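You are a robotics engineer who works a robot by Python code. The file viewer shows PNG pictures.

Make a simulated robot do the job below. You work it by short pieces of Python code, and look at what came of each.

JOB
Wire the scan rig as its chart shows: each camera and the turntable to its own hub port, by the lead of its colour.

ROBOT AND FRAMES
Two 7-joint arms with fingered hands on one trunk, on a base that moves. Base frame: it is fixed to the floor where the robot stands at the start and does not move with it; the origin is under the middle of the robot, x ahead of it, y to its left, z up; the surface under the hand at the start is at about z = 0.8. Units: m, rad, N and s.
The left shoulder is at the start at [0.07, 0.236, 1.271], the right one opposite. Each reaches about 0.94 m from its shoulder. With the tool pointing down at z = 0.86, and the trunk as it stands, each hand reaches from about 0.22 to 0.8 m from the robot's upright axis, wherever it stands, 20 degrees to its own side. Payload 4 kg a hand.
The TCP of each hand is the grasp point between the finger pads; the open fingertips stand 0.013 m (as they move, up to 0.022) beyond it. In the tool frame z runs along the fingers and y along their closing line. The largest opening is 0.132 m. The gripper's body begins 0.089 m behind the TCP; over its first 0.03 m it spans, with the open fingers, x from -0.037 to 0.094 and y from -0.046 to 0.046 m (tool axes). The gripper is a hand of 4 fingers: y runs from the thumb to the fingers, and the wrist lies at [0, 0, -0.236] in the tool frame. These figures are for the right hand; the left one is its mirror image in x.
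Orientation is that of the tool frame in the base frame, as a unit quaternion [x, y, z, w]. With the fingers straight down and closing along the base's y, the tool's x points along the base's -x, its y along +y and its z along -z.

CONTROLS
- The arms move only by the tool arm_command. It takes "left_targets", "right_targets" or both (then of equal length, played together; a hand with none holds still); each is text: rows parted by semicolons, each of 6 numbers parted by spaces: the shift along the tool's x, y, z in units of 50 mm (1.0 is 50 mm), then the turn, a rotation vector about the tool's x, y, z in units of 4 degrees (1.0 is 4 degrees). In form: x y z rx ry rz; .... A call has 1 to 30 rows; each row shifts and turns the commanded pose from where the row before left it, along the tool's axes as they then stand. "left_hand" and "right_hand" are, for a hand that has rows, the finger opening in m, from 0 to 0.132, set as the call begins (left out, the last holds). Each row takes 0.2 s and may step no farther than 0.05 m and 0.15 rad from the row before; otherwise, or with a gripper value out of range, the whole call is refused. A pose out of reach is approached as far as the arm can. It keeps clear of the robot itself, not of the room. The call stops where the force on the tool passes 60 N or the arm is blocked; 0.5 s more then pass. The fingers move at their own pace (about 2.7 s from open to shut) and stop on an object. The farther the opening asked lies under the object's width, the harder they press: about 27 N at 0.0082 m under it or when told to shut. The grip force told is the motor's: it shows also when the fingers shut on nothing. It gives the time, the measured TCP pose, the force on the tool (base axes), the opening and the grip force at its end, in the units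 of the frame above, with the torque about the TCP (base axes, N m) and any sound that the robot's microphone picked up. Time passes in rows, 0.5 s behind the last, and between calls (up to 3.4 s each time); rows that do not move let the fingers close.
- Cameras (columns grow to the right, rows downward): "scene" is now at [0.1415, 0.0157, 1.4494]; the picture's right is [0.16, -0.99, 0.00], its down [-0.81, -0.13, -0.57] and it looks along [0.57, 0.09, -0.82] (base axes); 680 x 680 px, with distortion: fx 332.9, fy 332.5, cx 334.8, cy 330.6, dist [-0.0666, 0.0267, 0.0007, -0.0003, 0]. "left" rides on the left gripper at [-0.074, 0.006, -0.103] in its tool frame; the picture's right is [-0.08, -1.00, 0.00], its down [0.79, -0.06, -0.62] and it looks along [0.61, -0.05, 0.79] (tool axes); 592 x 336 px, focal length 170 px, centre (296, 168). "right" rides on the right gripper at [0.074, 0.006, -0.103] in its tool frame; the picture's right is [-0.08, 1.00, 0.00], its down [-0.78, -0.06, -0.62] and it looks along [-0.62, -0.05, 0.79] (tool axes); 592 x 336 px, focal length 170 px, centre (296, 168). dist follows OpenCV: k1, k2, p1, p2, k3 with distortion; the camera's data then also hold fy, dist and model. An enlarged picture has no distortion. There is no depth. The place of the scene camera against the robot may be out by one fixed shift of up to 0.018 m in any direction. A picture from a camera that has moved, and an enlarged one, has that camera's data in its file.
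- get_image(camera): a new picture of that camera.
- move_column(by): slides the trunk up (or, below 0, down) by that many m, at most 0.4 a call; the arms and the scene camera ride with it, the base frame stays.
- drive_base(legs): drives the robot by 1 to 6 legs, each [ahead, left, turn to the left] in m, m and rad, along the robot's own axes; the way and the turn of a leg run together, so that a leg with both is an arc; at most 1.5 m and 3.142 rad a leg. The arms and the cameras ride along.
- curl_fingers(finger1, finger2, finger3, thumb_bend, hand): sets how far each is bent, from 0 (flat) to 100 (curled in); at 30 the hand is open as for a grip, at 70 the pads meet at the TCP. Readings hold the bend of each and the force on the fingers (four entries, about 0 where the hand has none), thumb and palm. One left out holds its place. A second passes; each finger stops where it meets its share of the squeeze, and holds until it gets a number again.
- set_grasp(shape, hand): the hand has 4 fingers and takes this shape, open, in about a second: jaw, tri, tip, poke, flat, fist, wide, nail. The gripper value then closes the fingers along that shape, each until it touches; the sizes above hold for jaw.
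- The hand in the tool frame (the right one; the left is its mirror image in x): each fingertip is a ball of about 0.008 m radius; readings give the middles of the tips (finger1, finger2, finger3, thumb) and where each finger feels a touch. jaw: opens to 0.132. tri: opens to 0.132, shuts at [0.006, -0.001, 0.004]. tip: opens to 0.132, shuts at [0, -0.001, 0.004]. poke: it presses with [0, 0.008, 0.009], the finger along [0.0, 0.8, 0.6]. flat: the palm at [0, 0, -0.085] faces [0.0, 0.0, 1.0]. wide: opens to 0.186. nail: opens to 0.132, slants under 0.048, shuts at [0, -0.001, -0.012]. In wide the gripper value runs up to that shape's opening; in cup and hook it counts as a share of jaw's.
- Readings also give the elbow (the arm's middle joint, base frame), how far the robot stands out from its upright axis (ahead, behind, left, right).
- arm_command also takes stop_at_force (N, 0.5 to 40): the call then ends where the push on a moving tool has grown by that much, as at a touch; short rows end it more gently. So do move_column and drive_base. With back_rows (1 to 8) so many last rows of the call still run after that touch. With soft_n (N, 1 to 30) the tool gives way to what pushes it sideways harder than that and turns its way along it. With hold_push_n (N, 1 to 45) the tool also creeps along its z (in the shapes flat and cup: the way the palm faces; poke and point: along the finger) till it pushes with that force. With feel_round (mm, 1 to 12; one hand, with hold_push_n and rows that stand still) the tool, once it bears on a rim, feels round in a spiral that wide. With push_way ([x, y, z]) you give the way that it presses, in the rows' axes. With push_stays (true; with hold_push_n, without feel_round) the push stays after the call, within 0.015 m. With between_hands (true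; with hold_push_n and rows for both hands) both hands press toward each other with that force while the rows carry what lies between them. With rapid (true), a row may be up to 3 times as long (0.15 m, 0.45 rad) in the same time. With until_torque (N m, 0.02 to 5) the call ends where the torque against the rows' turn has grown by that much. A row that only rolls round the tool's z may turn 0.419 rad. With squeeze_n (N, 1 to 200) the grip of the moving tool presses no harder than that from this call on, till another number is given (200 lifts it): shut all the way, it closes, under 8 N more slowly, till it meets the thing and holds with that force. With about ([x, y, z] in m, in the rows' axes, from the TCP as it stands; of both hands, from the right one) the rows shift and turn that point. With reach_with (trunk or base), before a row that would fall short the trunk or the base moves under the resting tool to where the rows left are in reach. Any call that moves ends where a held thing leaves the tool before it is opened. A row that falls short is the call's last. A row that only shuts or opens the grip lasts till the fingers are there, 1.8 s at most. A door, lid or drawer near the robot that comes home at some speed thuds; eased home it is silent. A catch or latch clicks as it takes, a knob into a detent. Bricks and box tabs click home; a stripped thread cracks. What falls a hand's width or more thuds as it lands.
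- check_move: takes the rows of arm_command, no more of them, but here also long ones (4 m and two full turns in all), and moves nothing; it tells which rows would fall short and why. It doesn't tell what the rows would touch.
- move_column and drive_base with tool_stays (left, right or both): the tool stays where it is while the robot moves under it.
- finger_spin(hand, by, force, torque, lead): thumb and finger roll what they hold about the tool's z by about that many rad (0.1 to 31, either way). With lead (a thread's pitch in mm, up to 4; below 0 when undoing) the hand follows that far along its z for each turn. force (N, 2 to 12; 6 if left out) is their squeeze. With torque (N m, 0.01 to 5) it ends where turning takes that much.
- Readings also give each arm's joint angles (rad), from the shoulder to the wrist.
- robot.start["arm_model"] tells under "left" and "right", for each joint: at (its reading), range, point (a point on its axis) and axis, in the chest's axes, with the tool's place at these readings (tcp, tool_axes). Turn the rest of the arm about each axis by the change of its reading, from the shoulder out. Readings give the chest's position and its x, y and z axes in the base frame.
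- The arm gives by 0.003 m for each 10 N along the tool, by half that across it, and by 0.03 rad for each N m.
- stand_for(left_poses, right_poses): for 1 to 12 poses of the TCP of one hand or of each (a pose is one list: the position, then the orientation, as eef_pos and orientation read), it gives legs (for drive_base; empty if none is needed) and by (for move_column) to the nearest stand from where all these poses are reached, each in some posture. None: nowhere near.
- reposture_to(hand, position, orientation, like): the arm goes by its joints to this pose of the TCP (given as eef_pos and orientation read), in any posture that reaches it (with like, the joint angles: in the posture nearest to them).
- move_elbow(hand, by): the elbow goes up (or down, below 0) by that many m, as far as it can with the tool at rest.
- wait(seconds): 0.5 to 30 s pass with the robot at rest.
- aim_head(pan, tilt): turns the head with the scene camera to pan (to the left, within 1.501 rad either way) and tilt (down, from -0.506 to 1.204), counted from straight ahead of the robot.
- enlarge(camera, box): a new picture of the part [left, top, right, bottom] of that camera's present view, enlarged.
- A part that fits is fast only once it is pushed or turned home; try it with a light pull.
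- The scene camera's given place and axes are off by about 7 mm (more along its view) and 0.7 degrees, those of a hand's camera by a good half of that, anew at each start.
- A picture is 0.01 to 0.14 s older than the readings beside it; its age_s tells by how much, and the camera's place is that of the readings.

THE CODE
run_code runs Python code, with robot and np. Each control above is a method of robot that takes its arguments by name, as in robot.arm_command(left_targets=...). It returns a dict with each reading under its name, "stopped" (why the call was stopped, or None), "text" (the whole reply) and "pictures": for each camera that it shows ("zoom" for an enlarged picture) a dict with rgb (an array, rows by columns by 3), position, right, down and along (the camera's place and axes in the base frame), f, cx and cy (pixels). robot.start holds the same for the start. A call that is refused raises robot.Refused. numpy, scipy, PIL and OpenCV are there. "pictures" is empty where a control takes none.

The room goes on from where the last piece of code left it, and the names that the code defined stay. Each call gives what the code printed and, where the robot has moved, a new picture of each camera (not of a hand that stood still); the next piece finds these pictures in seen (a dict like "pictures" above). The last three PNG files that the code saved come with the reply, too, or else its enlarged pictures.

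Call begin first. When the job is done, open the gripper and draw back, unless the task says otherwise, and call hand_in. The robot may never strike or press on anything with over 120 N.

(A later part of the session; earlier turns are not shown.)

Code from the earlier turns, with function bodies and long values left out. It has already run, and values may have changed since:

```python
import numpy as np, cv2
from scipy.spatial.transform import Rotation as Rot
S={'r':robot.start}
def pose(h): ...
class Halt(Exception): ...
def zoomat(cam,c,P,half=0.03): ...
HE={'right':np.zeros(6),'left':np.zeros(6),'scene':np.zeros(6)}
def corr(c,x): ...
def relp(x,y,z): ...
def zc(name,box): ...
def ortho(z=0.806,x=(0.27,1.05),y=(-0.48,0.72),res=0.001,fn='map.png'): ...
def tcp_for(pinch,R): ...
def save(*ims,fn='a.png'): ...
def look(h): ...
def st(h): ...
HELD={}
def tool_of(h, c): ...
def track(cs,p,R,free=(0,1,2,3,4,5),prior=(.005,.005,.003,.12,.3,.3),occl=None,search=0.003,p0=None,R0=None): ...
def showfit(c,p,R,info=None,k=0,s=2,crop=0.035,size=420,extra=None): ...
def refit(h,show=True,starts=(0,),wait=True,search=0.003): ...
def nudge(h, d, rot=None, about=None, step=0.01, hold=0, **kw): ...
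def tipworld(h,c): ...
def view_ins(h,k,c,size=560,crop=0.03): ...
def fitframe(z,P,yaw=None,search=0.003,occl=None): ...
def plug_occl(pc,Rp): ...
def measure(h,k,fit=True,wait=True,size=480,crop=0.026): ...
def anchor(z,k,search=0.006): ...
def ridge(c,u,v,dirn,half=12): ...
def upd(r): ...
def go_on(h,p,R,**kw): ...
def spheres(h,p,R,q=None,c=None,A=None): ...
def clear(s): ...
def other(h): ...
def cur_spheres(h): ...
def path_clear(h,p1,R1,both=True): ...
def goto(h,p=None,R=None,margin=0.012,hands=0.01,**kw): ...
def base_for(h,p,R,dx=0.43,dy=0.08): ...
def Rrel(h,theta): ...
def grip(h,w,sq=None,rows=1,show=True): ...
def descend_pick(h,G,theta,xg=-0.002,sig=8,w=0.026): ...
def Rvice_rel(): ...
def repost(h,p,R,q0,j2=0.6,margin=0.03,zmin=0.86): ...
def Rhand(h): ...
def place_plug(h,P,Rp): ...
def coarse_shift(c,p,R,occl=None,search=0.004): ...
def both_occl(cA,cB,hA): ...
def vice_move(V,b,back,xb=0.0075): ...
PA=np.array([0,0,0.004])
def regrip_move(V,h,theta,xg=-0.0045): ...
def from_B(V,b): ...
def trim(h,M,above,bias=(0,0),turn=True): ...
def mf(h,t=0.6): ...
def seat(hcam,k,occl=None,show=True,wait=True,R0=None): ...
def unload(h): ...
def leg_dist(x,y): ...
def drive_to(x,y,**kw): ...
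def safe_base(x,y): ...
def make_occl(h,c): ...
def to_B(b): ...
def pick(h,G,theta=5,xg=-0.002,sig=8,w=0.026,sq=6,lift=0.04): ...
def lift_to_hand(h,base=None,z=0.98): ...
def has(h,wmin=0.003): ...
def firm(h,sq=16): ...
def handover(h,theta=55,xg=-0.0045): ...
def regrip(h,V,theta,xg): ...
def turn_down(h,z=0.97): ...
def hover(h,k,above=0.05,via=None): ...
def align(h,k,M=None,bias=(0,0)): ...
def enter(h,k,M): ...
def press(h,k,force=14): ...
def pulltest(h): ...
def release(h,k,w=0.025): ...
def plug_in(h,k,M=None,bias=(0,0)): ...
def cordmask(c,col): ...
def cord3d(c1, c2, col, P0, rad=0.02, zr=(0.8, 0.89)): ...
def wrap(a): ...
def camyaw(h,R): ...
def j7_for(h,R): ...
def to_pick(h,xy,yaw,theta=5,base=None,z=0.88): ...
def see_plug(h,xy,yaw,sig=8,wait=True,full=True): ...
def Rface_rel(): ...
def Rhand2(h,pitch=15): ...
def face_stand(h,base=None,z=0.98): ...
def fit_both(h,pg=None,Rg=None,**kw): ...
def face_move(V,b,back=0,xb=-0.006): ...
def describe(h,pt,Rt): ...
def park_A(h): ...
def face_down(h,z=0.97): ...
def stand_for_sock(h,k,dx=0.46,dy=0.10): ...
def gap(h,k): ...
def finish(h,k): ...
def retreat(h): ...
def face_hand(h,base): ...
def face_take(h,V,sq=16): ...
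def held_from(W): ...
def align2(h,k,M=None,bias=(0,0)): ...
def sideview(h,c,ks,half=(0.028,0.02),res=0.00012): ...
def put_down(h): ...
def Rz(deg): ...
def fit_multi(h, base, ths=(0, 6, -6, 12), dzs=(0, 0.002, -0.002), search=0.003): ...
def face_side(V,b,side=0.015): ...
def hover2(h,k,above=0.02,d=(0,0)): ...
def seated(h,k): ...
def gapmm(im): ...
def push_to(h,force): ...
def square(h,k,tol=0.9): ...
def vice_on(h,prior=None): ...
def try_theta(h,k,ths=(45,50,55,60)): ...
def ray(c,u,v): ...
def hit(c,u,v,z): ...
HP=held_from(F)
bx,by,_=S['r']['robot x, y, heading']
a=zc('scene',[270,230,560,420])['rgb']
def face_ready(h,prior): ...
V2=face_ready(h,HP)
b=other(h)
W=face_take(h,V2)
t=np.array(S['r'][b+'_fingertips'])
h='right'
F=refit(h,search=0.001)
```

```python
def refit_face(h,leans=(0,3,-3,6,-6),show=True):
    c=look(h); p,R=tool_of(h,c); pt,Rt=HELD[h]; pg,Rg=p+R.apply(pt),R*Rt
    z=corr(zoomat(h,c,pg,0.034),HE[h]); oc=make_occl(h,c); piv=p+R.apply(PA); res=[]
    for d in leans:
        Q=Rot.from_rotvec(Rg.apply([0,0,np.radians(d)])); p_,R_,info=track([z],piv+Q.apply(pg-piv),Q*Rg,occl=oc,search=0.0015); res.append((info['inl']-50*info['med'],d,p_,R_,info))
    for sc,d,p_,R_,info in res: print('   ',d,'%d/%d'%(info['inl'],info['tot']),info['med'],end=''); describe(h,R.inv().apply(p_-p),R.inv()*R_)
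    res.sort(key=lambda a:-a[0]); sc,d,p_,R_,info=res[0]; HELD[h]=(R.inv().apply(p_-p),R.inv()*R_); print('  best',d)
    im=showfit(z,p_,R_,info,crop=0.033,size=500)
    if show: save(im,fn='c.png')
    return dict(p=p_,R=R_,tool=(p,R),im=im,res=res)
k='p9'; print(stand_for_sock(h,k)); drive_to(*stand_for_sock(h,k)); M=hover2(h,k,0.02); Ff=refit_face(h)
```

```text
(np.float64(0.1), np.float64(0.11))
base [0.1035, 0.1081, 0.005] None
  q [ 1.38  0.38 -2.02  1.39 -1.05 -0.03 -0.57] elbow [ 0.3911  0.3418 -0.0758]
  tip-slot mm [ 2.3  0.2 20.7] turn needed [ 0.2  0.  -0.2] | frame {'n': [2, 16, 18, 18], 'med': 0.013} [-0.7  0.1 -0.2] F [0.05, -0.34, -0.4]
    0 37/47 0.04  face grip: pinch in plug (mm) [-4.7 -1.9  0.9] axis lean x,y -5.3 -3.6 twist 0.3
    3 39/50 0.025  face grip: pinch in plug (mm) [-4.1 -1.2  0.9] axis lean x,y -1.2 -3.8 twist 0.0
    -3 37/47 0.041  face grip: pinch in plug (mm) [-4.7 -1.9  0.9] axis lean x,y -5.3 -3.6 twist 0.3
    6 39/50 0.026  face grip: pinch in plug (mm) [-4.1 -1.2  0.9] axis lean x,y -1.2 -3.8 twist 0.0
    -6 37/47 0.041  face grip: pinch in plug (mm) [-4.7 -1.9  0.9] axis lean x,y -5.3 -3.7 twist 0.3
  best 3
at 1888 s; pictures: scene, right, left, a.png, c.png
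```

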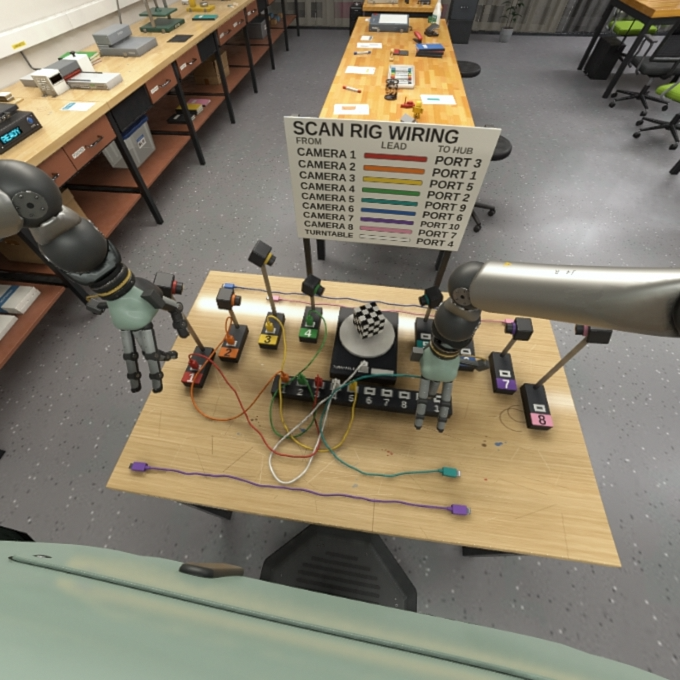

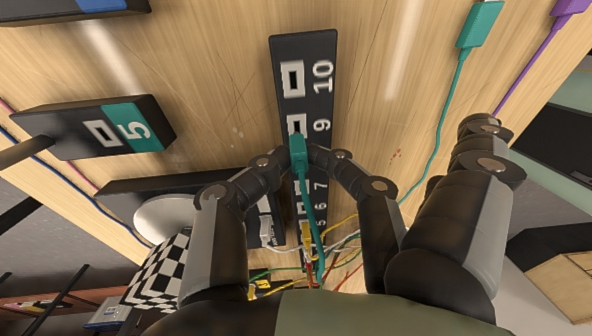

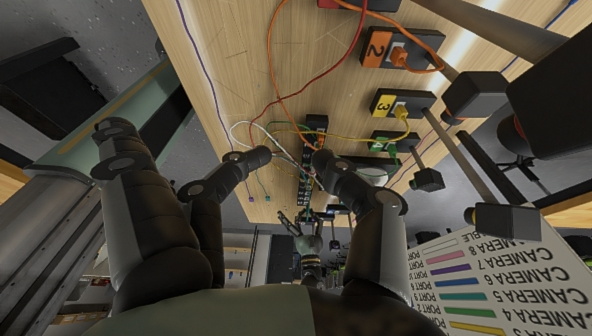

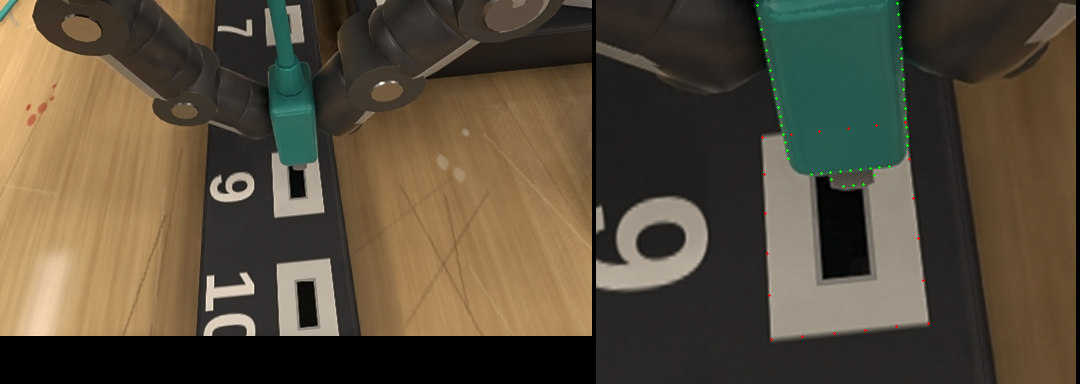

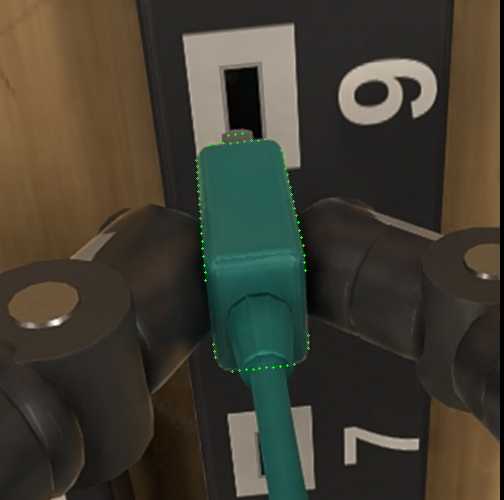

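```python
a=zc('scene',[270,350,470,510])['rgb']; b_=zc('right',[230,180,420,300])['rgb'][::-1,::-1]; l_=zc('left',[220,100,360,240])['rgb']; save(a,np.vstack([b_,l_]))
```

```text
at 1888 s; pictures: a.png
```

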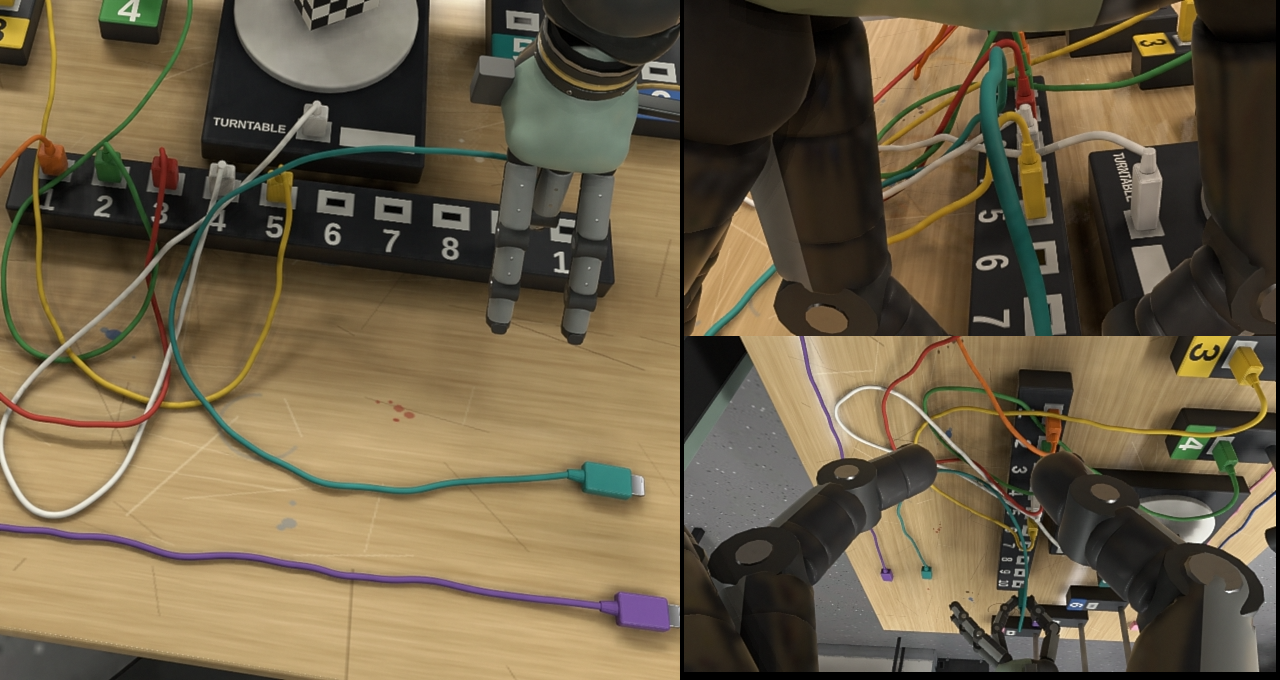

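```python
def avg_held(A,B,w=0.5): return (A[0]*(1-w)+B[0]*w, A[1]*Rot.from_rotvec((A[1].inv()*B[1]).as_rotvec()*w))
HELD[h]=avg_held(held_from(F),held_from(Ff),0.4); describe(h,*HELD[h])
M=align2(h,k); M=measure(h,k,fit=False,crop=0.016); M2=enter(h,k,M); M2=measure(h,k,fit=False,crop=0.016); save(M['im'],M2['im'])
```

```text
face grip: pinch in plug (mm) [-5.6 -0.1  0.9] axis lean x,y -0.1 -3.7 twist 0.2
  tip-slot mm [ 2.4 -0.2 21.8] turn needed [-0.5  0.1 -0.1] | frame {'n': [2, 15, 18, 18], 'med': 0.013} [-0.7  0.1 -0.2] F [0.02, 0.33, -0.33]
  tip-slot mm [-0.3 -0.3 10.1] turn needed [ 0.   0.2 -0.1] | frame {'n': [1, 18, 18, 17], 'med': 0.012} [ 0.4  0.1 -0.1] F [0.05, -0.13, -0.12]
  tip-slot mm [ 0.5 -0.7  2.2] turn needed [ 0.1  0.  -0.1] | frame {'n': [0, 15, 18, 17], 'med': 0.007} [-0.  -1.3 -1.1] F [0.04, 0.06, -0.07]
  tip-slot mm [-0.3 -0.2  2.3] turn needed [-0.1  0.1 -0.1] | frame {'n': [0, 16, 18, 17], 'med': 0.009} [-0.6  0.3 -0. ] F [-0.11, 0.07, -0.18]
  tip-slot mm [-0.3 -0.1  2.3] turn needed [-0.1  0.1 -0.1] | frame {'n': [0, 16, 18, 17], 'med': 0.009} [-0.6  0.2 -0. ] F [0.29, 0.07, 0.1]
  tip-slot mm [-0.  -0.4 -1.7] turn needed [-0.2  0.1 -0. ] | frame {'n': [0, 14, 18, 15], 'med': 0.006} [ 0.3 -0.8  0. ] F [0.6, 0.34, 0.5]
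  tip-slot mm [-0.  -0.4 -1.7] turn needed [-0.2  0.1 -0. ] | frame {'n': [0, 14, 18, 15], 'med': 0.009} [ 0.3 -0.8  0. ] F [0.35, 0.16, 0.25]
at 1895 s; pictures: scene, right, a.png
```

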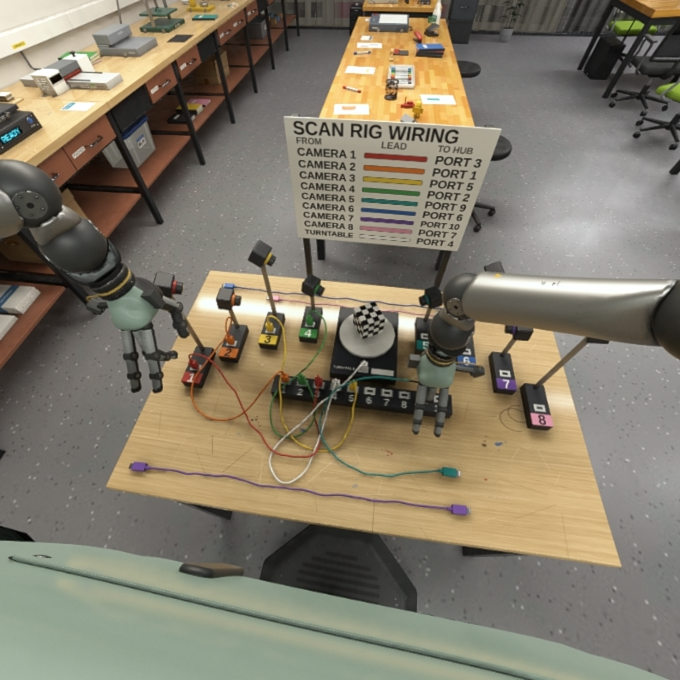

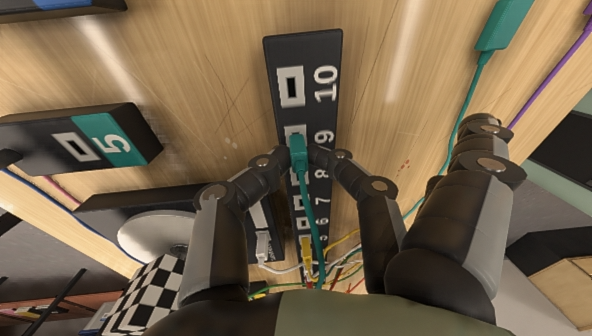

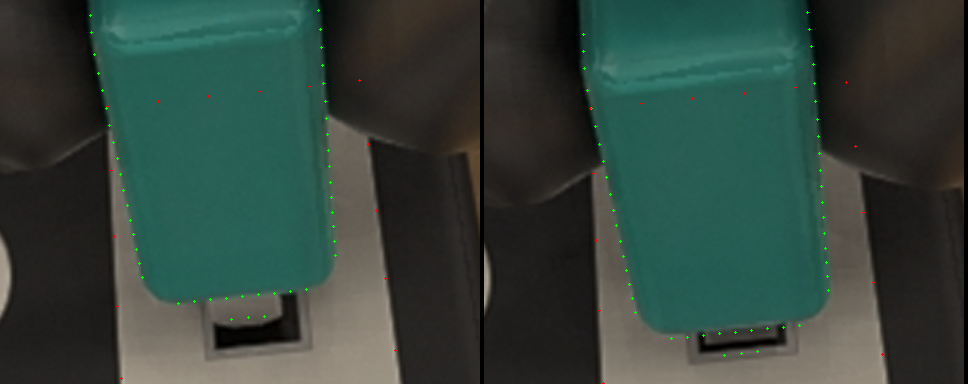

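```python
def finish_face(h,k):
    f=push_to(h,13); M3=measure(h,k,fit=False,wait=False)
    if M3['e'][2]>-0.0066: save(M3['im']); raise Halt('not deep enough')
    ok=pulltest(h)
    if not ok: raise Halt('does not hold')
    gm,ims=square(h,k,1.1)
    if gm>1.3: save(*ims); raise Halt('gap stays')
    i2,i3=release(h,k,0.020); print('  gap after release',gapmm(i2)); save(ims[-1],i2,i3)
nudge(h,[0,-0.0005,0],step=0.002); finish_face(h,k)
```

```text
tip-slot mm [ 1.  -0.3 -9.7] turn needed [ 0.   0.1 -0.1] | frame {'n': [0, 10, 18, 11], 'med': 0.006} [0.2 0.1 0.5] F [-2.25, -1.13, 13.88]
  pull [-1.   -0.74 -3.17]
  gap 1.5 F [-3.73 -2.12 13.26]
  gap 1.5 F [-4.   -0.63 10.48]
  gap 1.3 F [-4.12  0.49 12.72]
  gap 1.1 F [-3.79  2.45 12.43]
  gap after release 1.7
at 1938 s; pictures: scene, right, a.png
```

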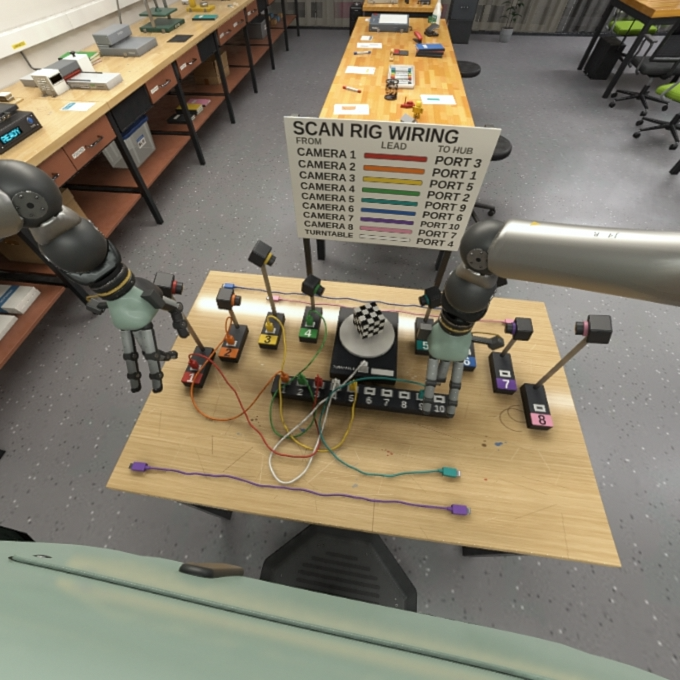

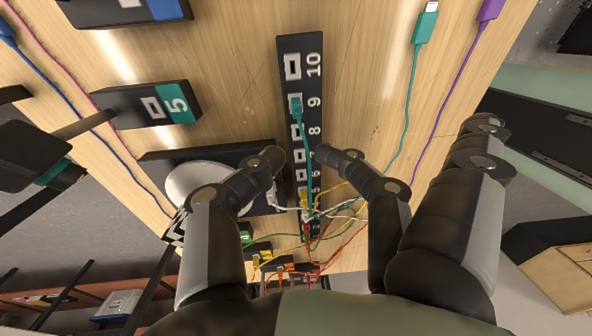

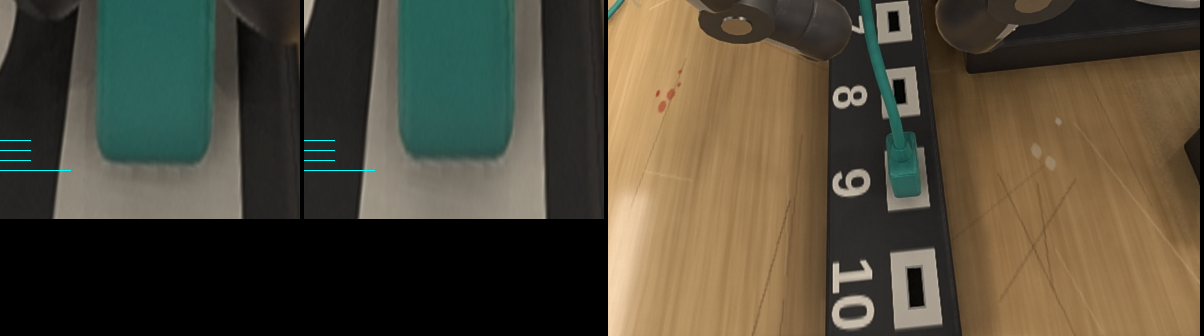

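```python
retreat('right'); drive_to(-0.10,0.04); to_B('left'); h='right'; to_pick(h,(0.383,-0.117),np.radians(-89)); G=see_plug(h,(0.383,-0.115),np.radians(-89),full=False); F=pick(h,G,xg=0.006); HP=held_from(F)
```

```text
base [-0.1039, 0.0394, -0.0] None
  q [ 1.43  0.38 -2.14  1.55 -1.02 -0.16 -0.41] elbow [ 0.3909  0.3405 -0.0641]
  plug [ 0.3832 -0.1166  0.8052] yaw -87.4 fit 80/102 0.035
  plug [ 0.3826 -0.115   0.8052] yaw -87.5 fit 72/99 0.075
  touch True [0.16 0.48 0.03] None
  plug [ 0.3829 -0.116   0.8052] yaw -87.6 fit 73/99 0.062
  in tool [-0.0052 -0.0008  0.0095] theta 5.0 skew 0.3 roll -0.1 tips (mm) [[4.7, -21.7, 4.4], [4.1, 21.2, 7.0]]
  grip right t 1958.6 w 0.0139 g 6.4 tips [0.0001, 0.0142, 0.005] [-0.0005, -0.0172, 0.0032] ff [0.1, 5.6, 0.0, 0.1, 5.6, 0.0] F [0.0, 0.0, 0.6]
  fit 58/73 0.027  in tool [-0.0052 -0.0005  0.0102] theta 1.6 skew 0.5 roll -0.0 tips (mm) [[5.3, -14.7, 5.4], [4.3, 16.7, 7.2]]
at 1961 s; pictures: scene, right, left, a.png
```

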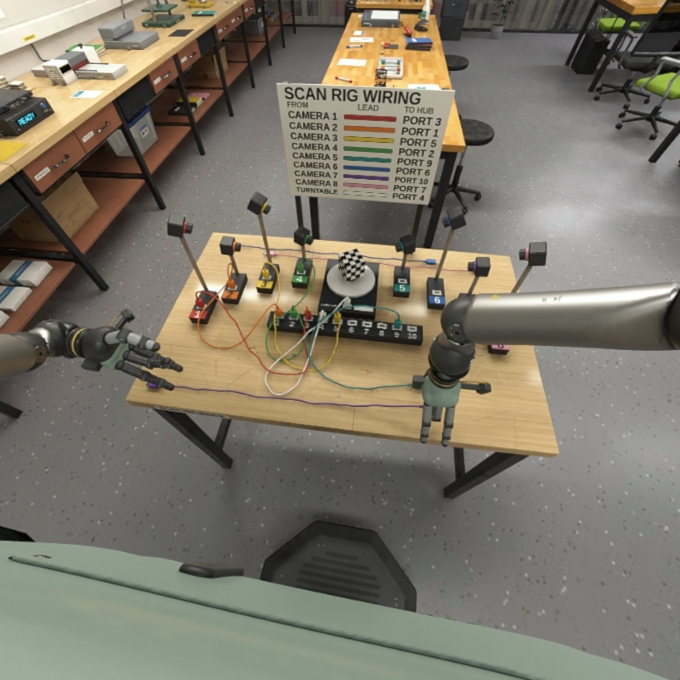

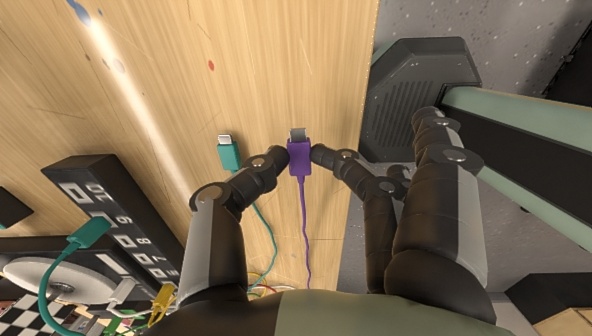

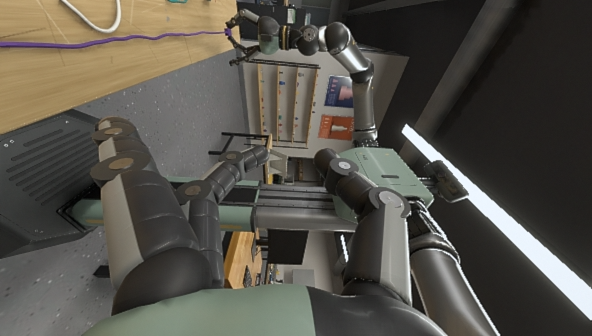

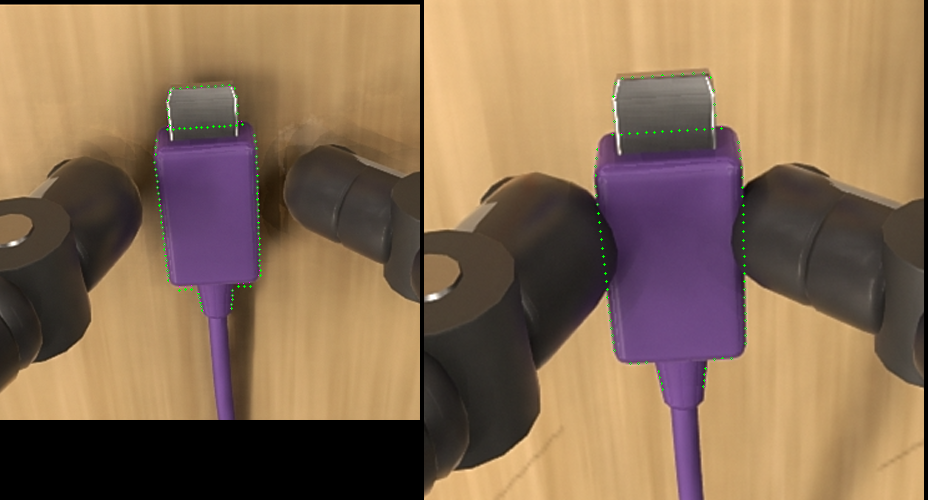

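```python
p,R=pose(h); goto(h,[p[0],p[1],0.92],step=0.015); goto(h,*place_plug(h,relp(0.48,-0.12,0.98),Rhand2(h)),step=0.015); drive_to(-0.11,-0.06); goto(h,*place_plug(h,relp(0.48,-0.12,0.98),Rhand2(h)),step=0.015); drive_to(-0.11,-0.15,tool_stays='right'); goto(h,*place_plug(h,relp(0.48,-0.03,0.98),Rhand2(h)),step=0.015)
V2=face_ready(h,HP)
```

```text
base [-0.113, -0.0592, -0.004] None
base [-0.1068, -0.1521, -0.0] None
    90 6 0 [67, 44] [-0.4 -4.6 -2.2]  in tool [-0.005  -0.0005  0.0104] theta 5.3 skew 0.3 roll 2.2 tips (mm) [[4.3, -15.1, 6.5], [4.6, 16.6, 7.2]]
    88 6 0.002 [67, 43] [-0.4 -4.5 -2.4]  in tool [-0.0051 -0.0005  0.0105] theta 5.6 skew 0.3 roll 2.0 tips (mm) [[4.3, -15.1, 6.6], [4.7, 16.6, 7.5]]
    87 6 -0.002 [67, 43] [ 0.5 -1.5 -1.5]  in tool [-0.0051 -0.0005  0.0104] theta 5.4 skew 0.3 roll 2.4 tips (mm) [[4.3, -15.1, 6.6], [4.7, 16.7, 7.3]]
    74 0 0 [61, 39] [ 0.3  0.7 -0. ]  in tool [-0.0043 -0.0005  0.009 ] theta 0.2 skew 0.6 roll 2.4 tips (mm) [[4.1, -15.2, 4.7], [4.5, 16.6, 5.3]]
    74 0 0 [52, 34] [ 0.4 -1.2 -0.8]  in tool [-0.0044 -0.0007  0.0098] theta 2.2 skew -0.1 roll -0.2 tips (mm) [[4.6, -14.6, 5.5], [4.1, 16.4, 6.5]]
    73 -5 -0.002 [51, 33] [-0.5  0.2 -0.2]  in tool [-0.0043 -0.0008  0.0096] theta 1.7 skew 0.1 roll 0.9 tips (mm) [[4.5, -14.5, 5.5], [4.0, 16.5, 5.9]]
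    71 0 -0.002 [54, 32] [ 1.2 -1.3 -0.8]  in tool [-0.0044 -0.0007  0.0098] theta 2.5 skew -0.1 roll -1.0 tips (mm) [[4.5, -14.6, 5.2], [4.1, 16.4, 6.6]]
    63 -5 0 [51, 34] [-0.7  1.  -0.2]  in tool [-0.005  -0.0008  0.0098] theta 1.6 skew 0.1 roll 1.0 tips (mm) [[5.3, -14.5, 5.7], [4.7, 16.5, 6.1]]
  pinch in plug frame [-8.8 -0.3 -1. ]
at 1986 s; pictures: scene, right, left, b.png, a.png
```

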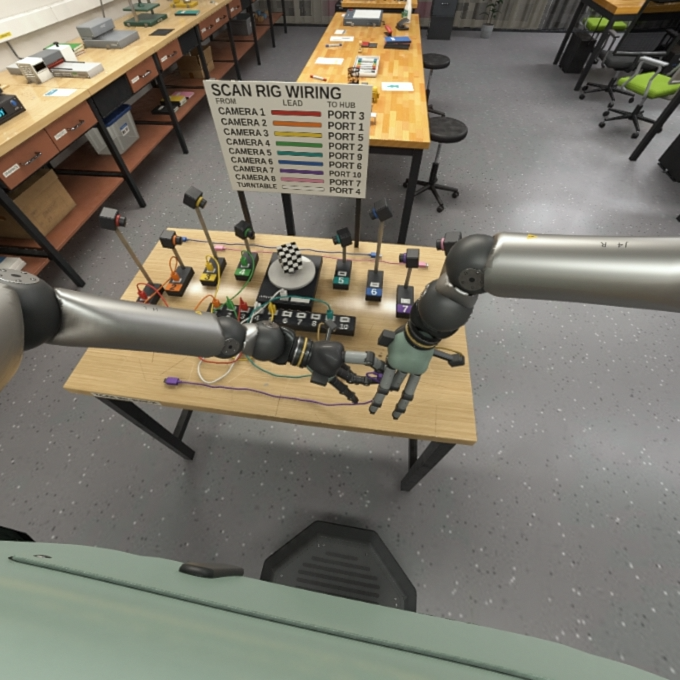

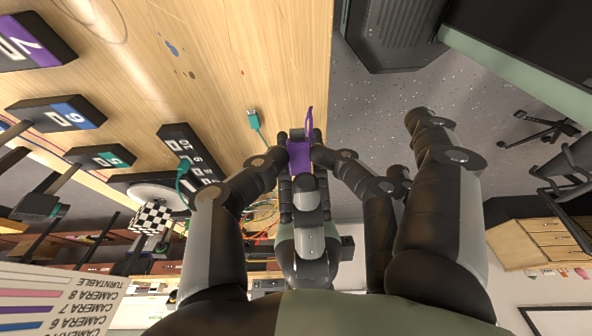

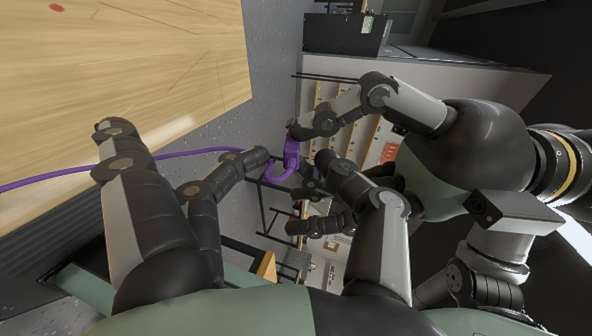

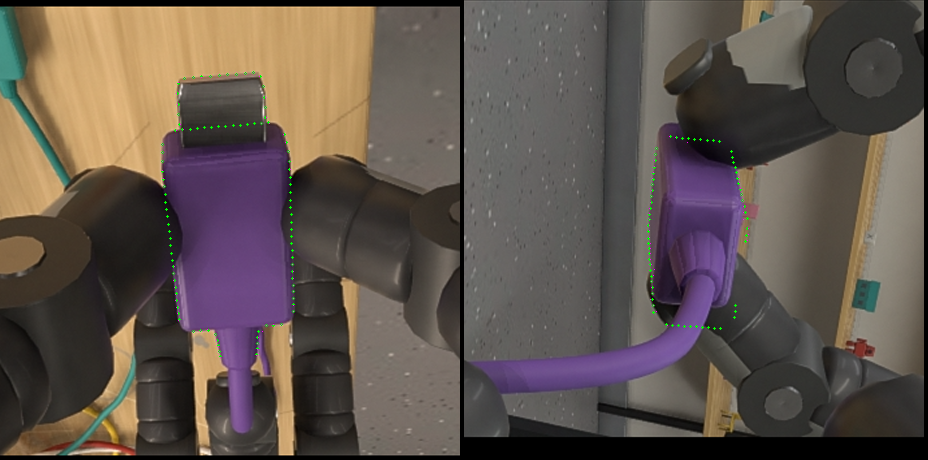

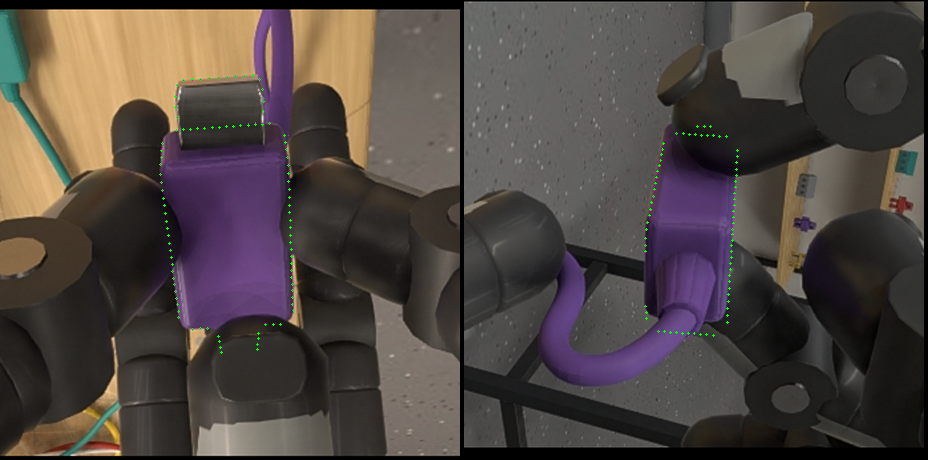

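```python
b=other(h); V2=fit_multi(h,HELD[h],ths=(0,3,-3),dzs=(0,-0.002,0.002),search=0.005); loc=V2['inB'][1].inv().apply(PA-V2['inB'][0]); print('  pinch in plug frame',(loc*1000).round(1)); save(*V2['ims'])
```

```text
77 -3 0 [54, 34] [ 1.8 -0.6 -1.2]  in tool [-0.0043 -0.0007  0.0097] theta 2.3 skew -0.0 roll -0.1 tips (mm) [[4.5, -14.5, 5.3], [4.0, 16.5, 6.2]]
    76 0 0 [54, 33] [ 1.7 -0.6 -1.3]  in tool [-0.0044 -0.0007  0.0097] theta 2.4 skew -0.1 roll -0.1 tips (mm) [[4.5, -14.5, 5.4], [4.0, 16.5, 6.3]]
    76 0 0.002 [54, 33] [ 1.7 -0.6 -1.3]  in tool [-0.0044 -0.0007  0.0097] theta 2.4 skew -0.1 roll -0.2 tips (mm) [[4.5, -14.5, 5.4], [4.0, 16.5, 6.3]]
    75 3 0.002 [54, 34] [-0.8  1.6 -0.7]  in tool [-0.0043 -0.0008  0.0097] theta 1.7 skew 0.2 roll 2.3 tips (mm) [[4.6, -14.4, 5.9], [3.9, 16.6, 5.5]]
  pinch in plug frame [-6.9 -0.7 -0.3]
at 1986 s; pictures: scene, a.png
```

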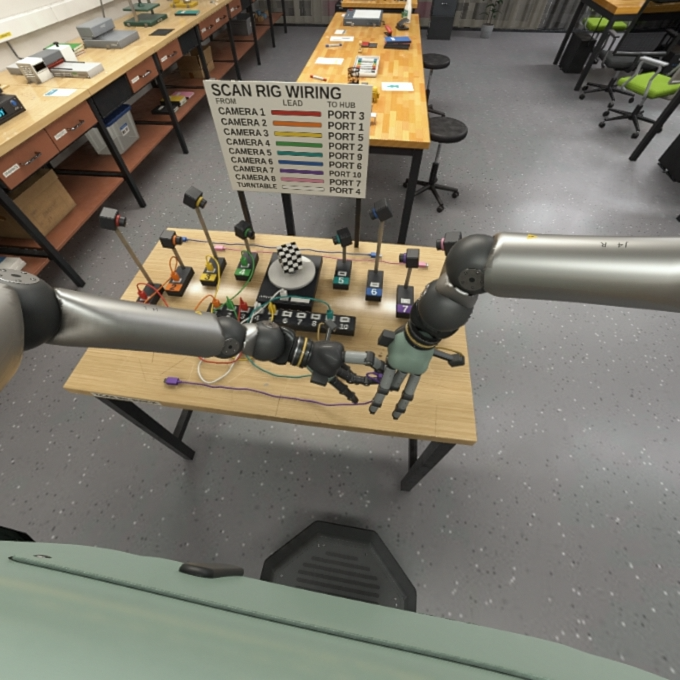

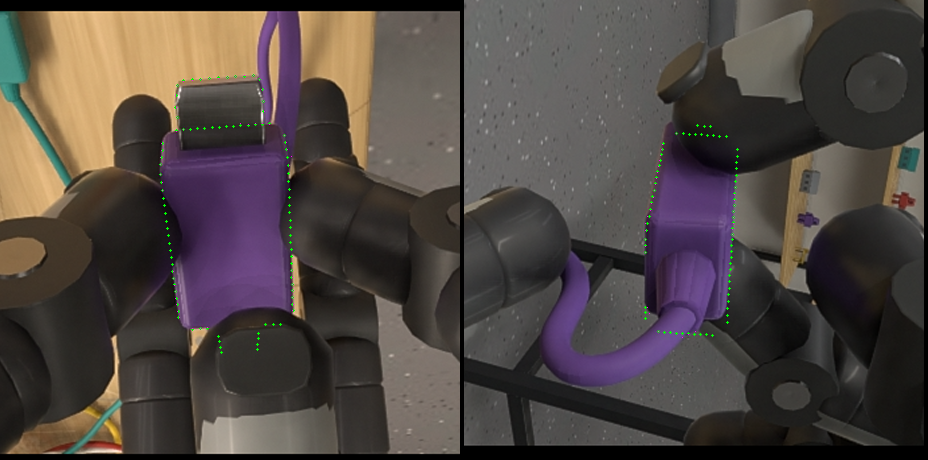

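```python
nudge(b,[0.0025,0,0],step=0.002); W=face_take(h,V2); t=np.array(S['r'][b+'_fingertips']); print('  tips apart',round(t[1,1]-t[3,1],4))
h='left'; face_down(h); Ff=refit_face(h); save(W['im'])
```

```text
idle [0.0, 68.0, 0.0, 68.0] [0.1, 15.2, 0.0, 0.0, 15.5, 0.0]
  fit 35/49 0.051  face grip: pinch in plug (mm) [-10.1   0.    0.3] axis lean x,y 3.3 -3.0 twist -0.6
  tips apart 0.0235
  q [ 1.52  0.29 -1.9   1.55 -1.29 -0.01 -0.26] elbow [ 0.4051  0.3068 -0.0274]
    0 44/51 0.033  face grip: pinch in plug (mm) [-8.7 -1.   0.1] axis lean x,y -1.4 -4.4 twist 1.2
    3 43/51 0.032  face grip: pinch in plug (mm) [-8.7 -1.   0.1] axis lean x,y -1.4 -4.4 twist 1.2
    -3 44/51 0.033  face grip: pinch in plug (mm) [-8.7 -1.   0.1] axis lean x,y -1.4 -4.3 twist 1.2
    6 40/50 0.013  face grip: pinch in plug (mm) [-7.7  0.1  0.2] axis lean x,y 0.3 -4.0 twist 0.5
    -6 44/51 0.034  face grip: pinch in plug (mm) [-8.7 -1.   0.1] axis lean x,y -1.4 -4.4 twist 1.2
  best 0
at 2013 s; pictures: scene, right, left, c.png, a.png
```

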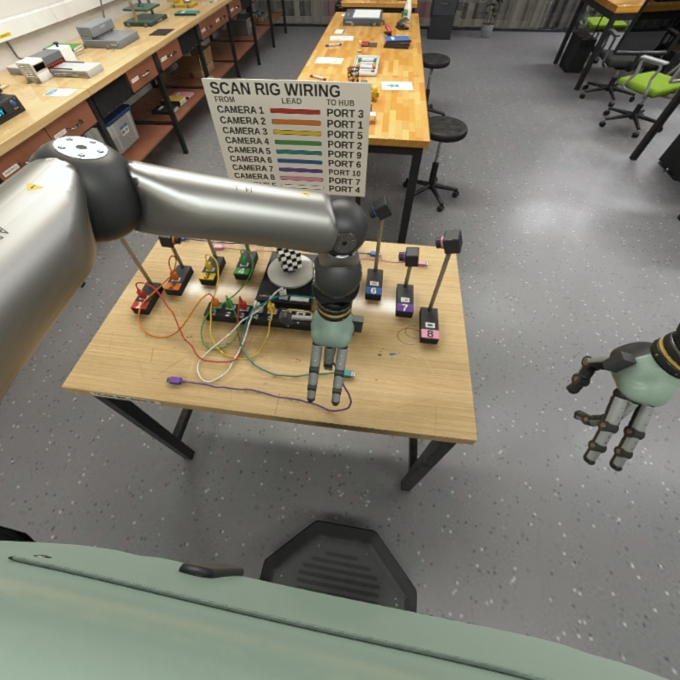

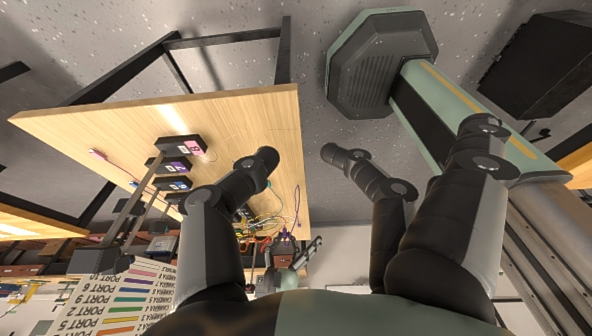

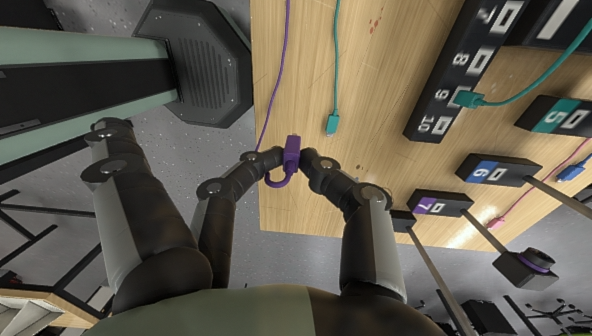

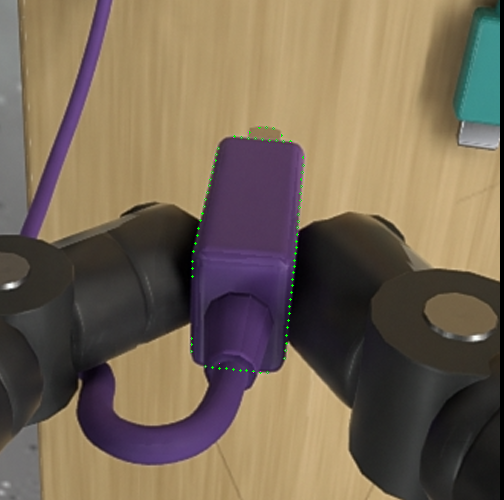

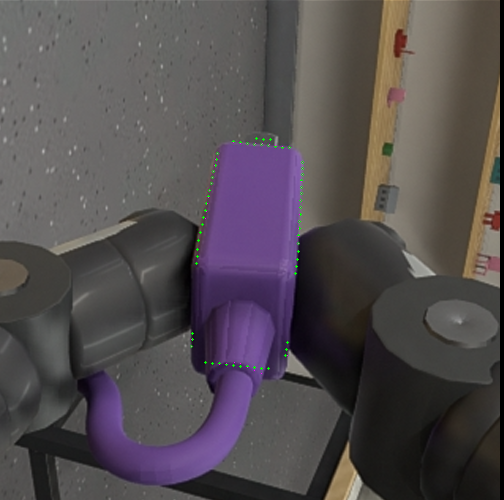

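```python
k='p10'; HELD[h]=avg_held(HELD[h],(lambda r_:(Ff['tool'][1].inv().apply(r_[2]-Ff['tool'][0]),Ff['tool'][1].inv()*r_[3]))([r_ for r_ in Ff['res'] if r_[1]==6][0]),0.4); describe(h,*HELD[h])
print(stand_for_sock(h,k)); drive_to(*stand_for_sock(h,k)); M=hover2(h,k,0.015)
```

```text
face grip: pinch in plug (mm) [-8.3 -0.6  0.2] axis lean x,y -0.7 -4.2 twist 0.9
(np.float64(0.07), np.float64(-0.13))
base [0.0662, -0.1295, -0.002] None
  q [ 1.36  0.12 -2.05  1.11 -1.05  0.1  -0.52] elbow [ 0.4034  0.2565 -0.0858]
  tip-slot mm [-0.7 -0.  15.8] turn needed [ 0.  -0.2  0.4] | frame {'n': [18, 18, 0, 12], 'med': 0.01} [-0.4 -0.1  0.2] F [0.35, -0.07, 0.14]
at 2022 s; pictures: scene, right, left, a.png
```

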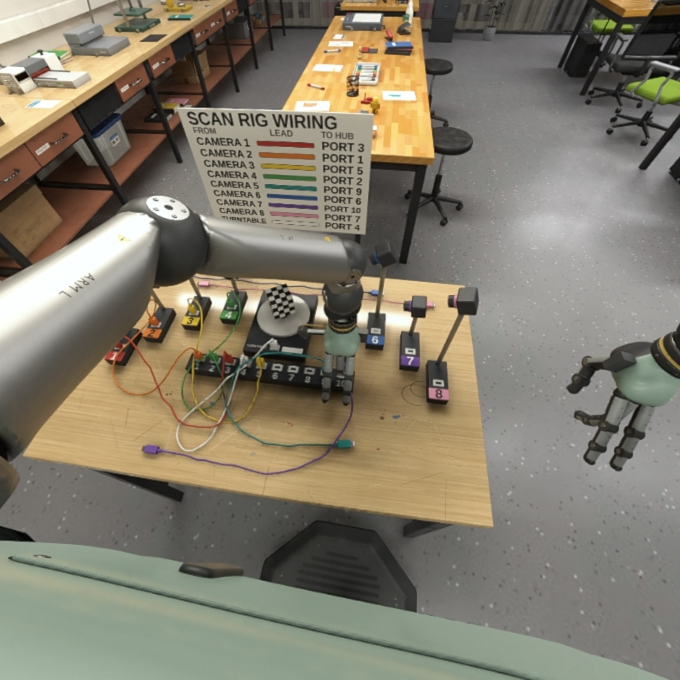

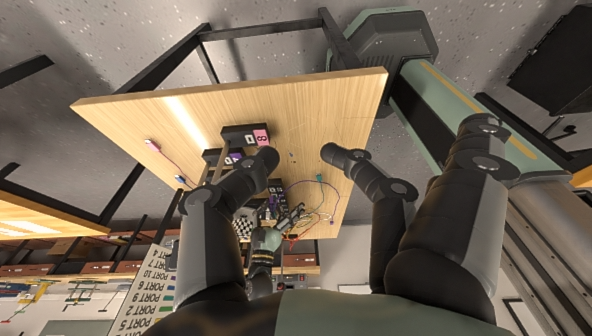

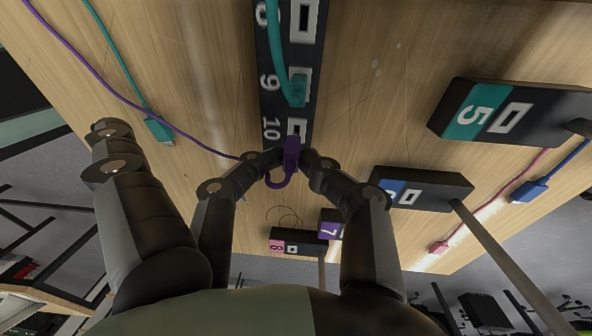

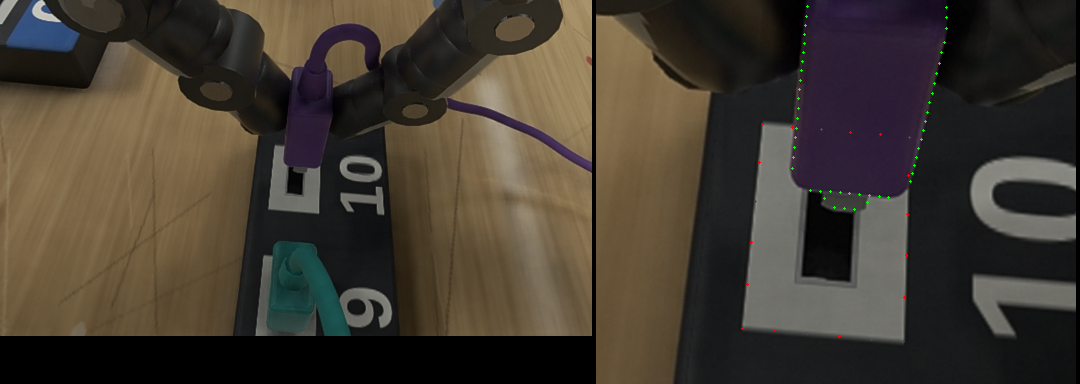

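```python
M=align2(h,k); M=measure(h,k,fit=False,crop=0.016); M2=enter(h,k,M); M2=measure(h,k,fit=False,crop=0.016); save(M['im'],M2['im'],fn='b.png')
```

```text
tip-slot mm [-0.6  0.1 15.8] turn needed [ 0.  -0.2  0.4] | frame {'n': [18, 18, 0, 12], 'med': 0.013} [-0.5 -0.3  0.2] F [-0.04, -0.14, 0.19]
  tip-slot mm [-0.3  0.3 10.2] turn needed [ 0.1 -0.2  0.4] | frame {'n': [18, 18, 0, 13], 'med': 0.017} [-0.5 -0.  -0.9] F [-0.31, -0.02, -0.17]
  tip-slot mm [ 0.5 -0.   2.8] turn needed [-0.1  0.2 -0.2] | frame {'n': [18, 18, 1, 17], 'med': 0.008} [ 0.5 -0.6 -0.4] F [-0.05, 0.12, -0.37]
  tip-slot mm [0.6 0.  2.8] turn needed [-0.1  0.2 -0.2] | frame {'n': [18, 18, 1, 18], 'med': 0.009} [ 0.5 -0.6 -0.2] F [0.11, -0.13, -0.15]
  tip-slot mm [-0.3 -0.3  2.8] turn needed [-0.2  0.3 -0.2] | frame {'n': [18, 18, 0, 14], 'med': 0.008} [-0.2 -0.3 -0.9] F [-0.42, -0.08, -0.11]
  tip-slot mm [-0.3 -0.3  2.9] turn needed [-0.2  0.3 -0.2] | frame {'n': [18, 18, 0, 14], 'med': 0.009} [-0.2 -0.3 -0.9] F [-0.05, -0.51, 0.36]
  tip-slot mm [ 0.3 -0.2 -3.3] turn needed [-0.1  0.1 -0.1] | frame {'n': [18, 15, 0, 17], 'med': 0.01} [-0.7  1.1 -1.4] F [-1.08, -0.69, 0.07]
  tip-slot mm [ 0.3 -0.2 -3.3] turn needed [-0.1  0.1 -0.1] | frame {'n': [18, 15, 0, 16], 'med': 0.01} [-0.7  1.1 -1.4] F [-1.17, -0.01, -0.1]
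at 2042 s; pictures: scene, left, b.png
```

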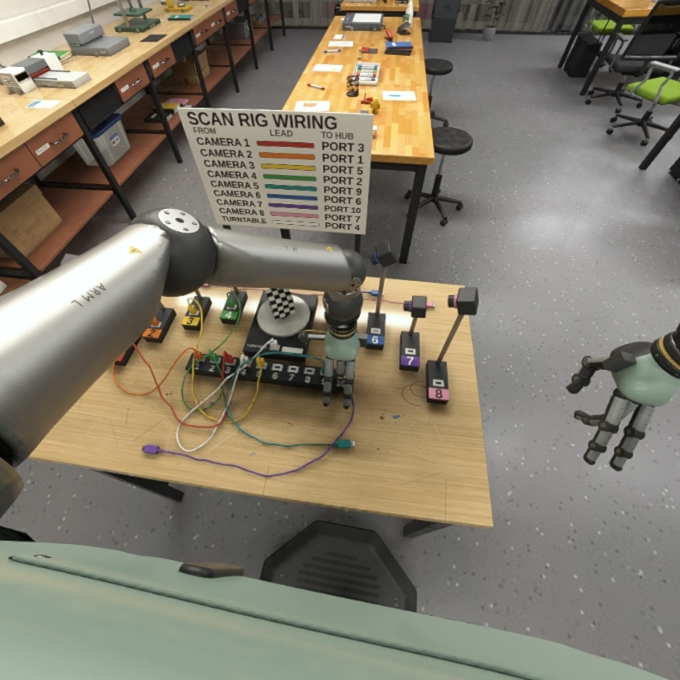

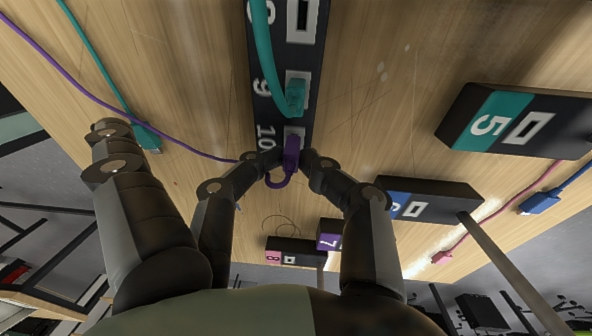

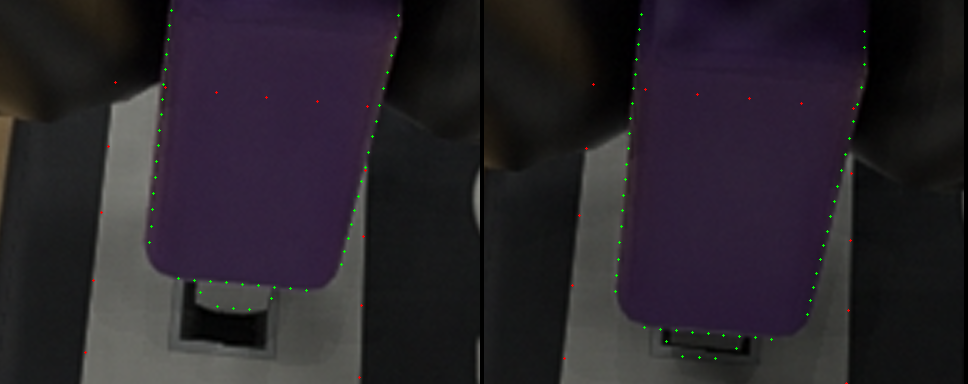

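```python
finish_face(h,k); retreat('left'); drive_to(-0.06,0.0); goto('left',relp(0.45,0.40,1.05)); o=ortho(x=(0.28,0.85),y=(-0.45,0.66))
```

```text
tip-slot mm [  1.1  -0.5 -11.7] turn needed [-0.1  0.2 -0.2] | frame {'n': [18, 12, 0, 13], 'med': 0.009} [-0.5 -0.6 -0.3] F [-1.58, 0.81, 15.76]
  pull [ 0.38 -1.17 -2.26]
  gap 0.4 F [-2.65  1.39 14.19]
  gap after release 0.4
base [-0.0608, -0.0006, -0.002] None
at 2076 s; pictures: scene, right, left, a.png, map.png
```

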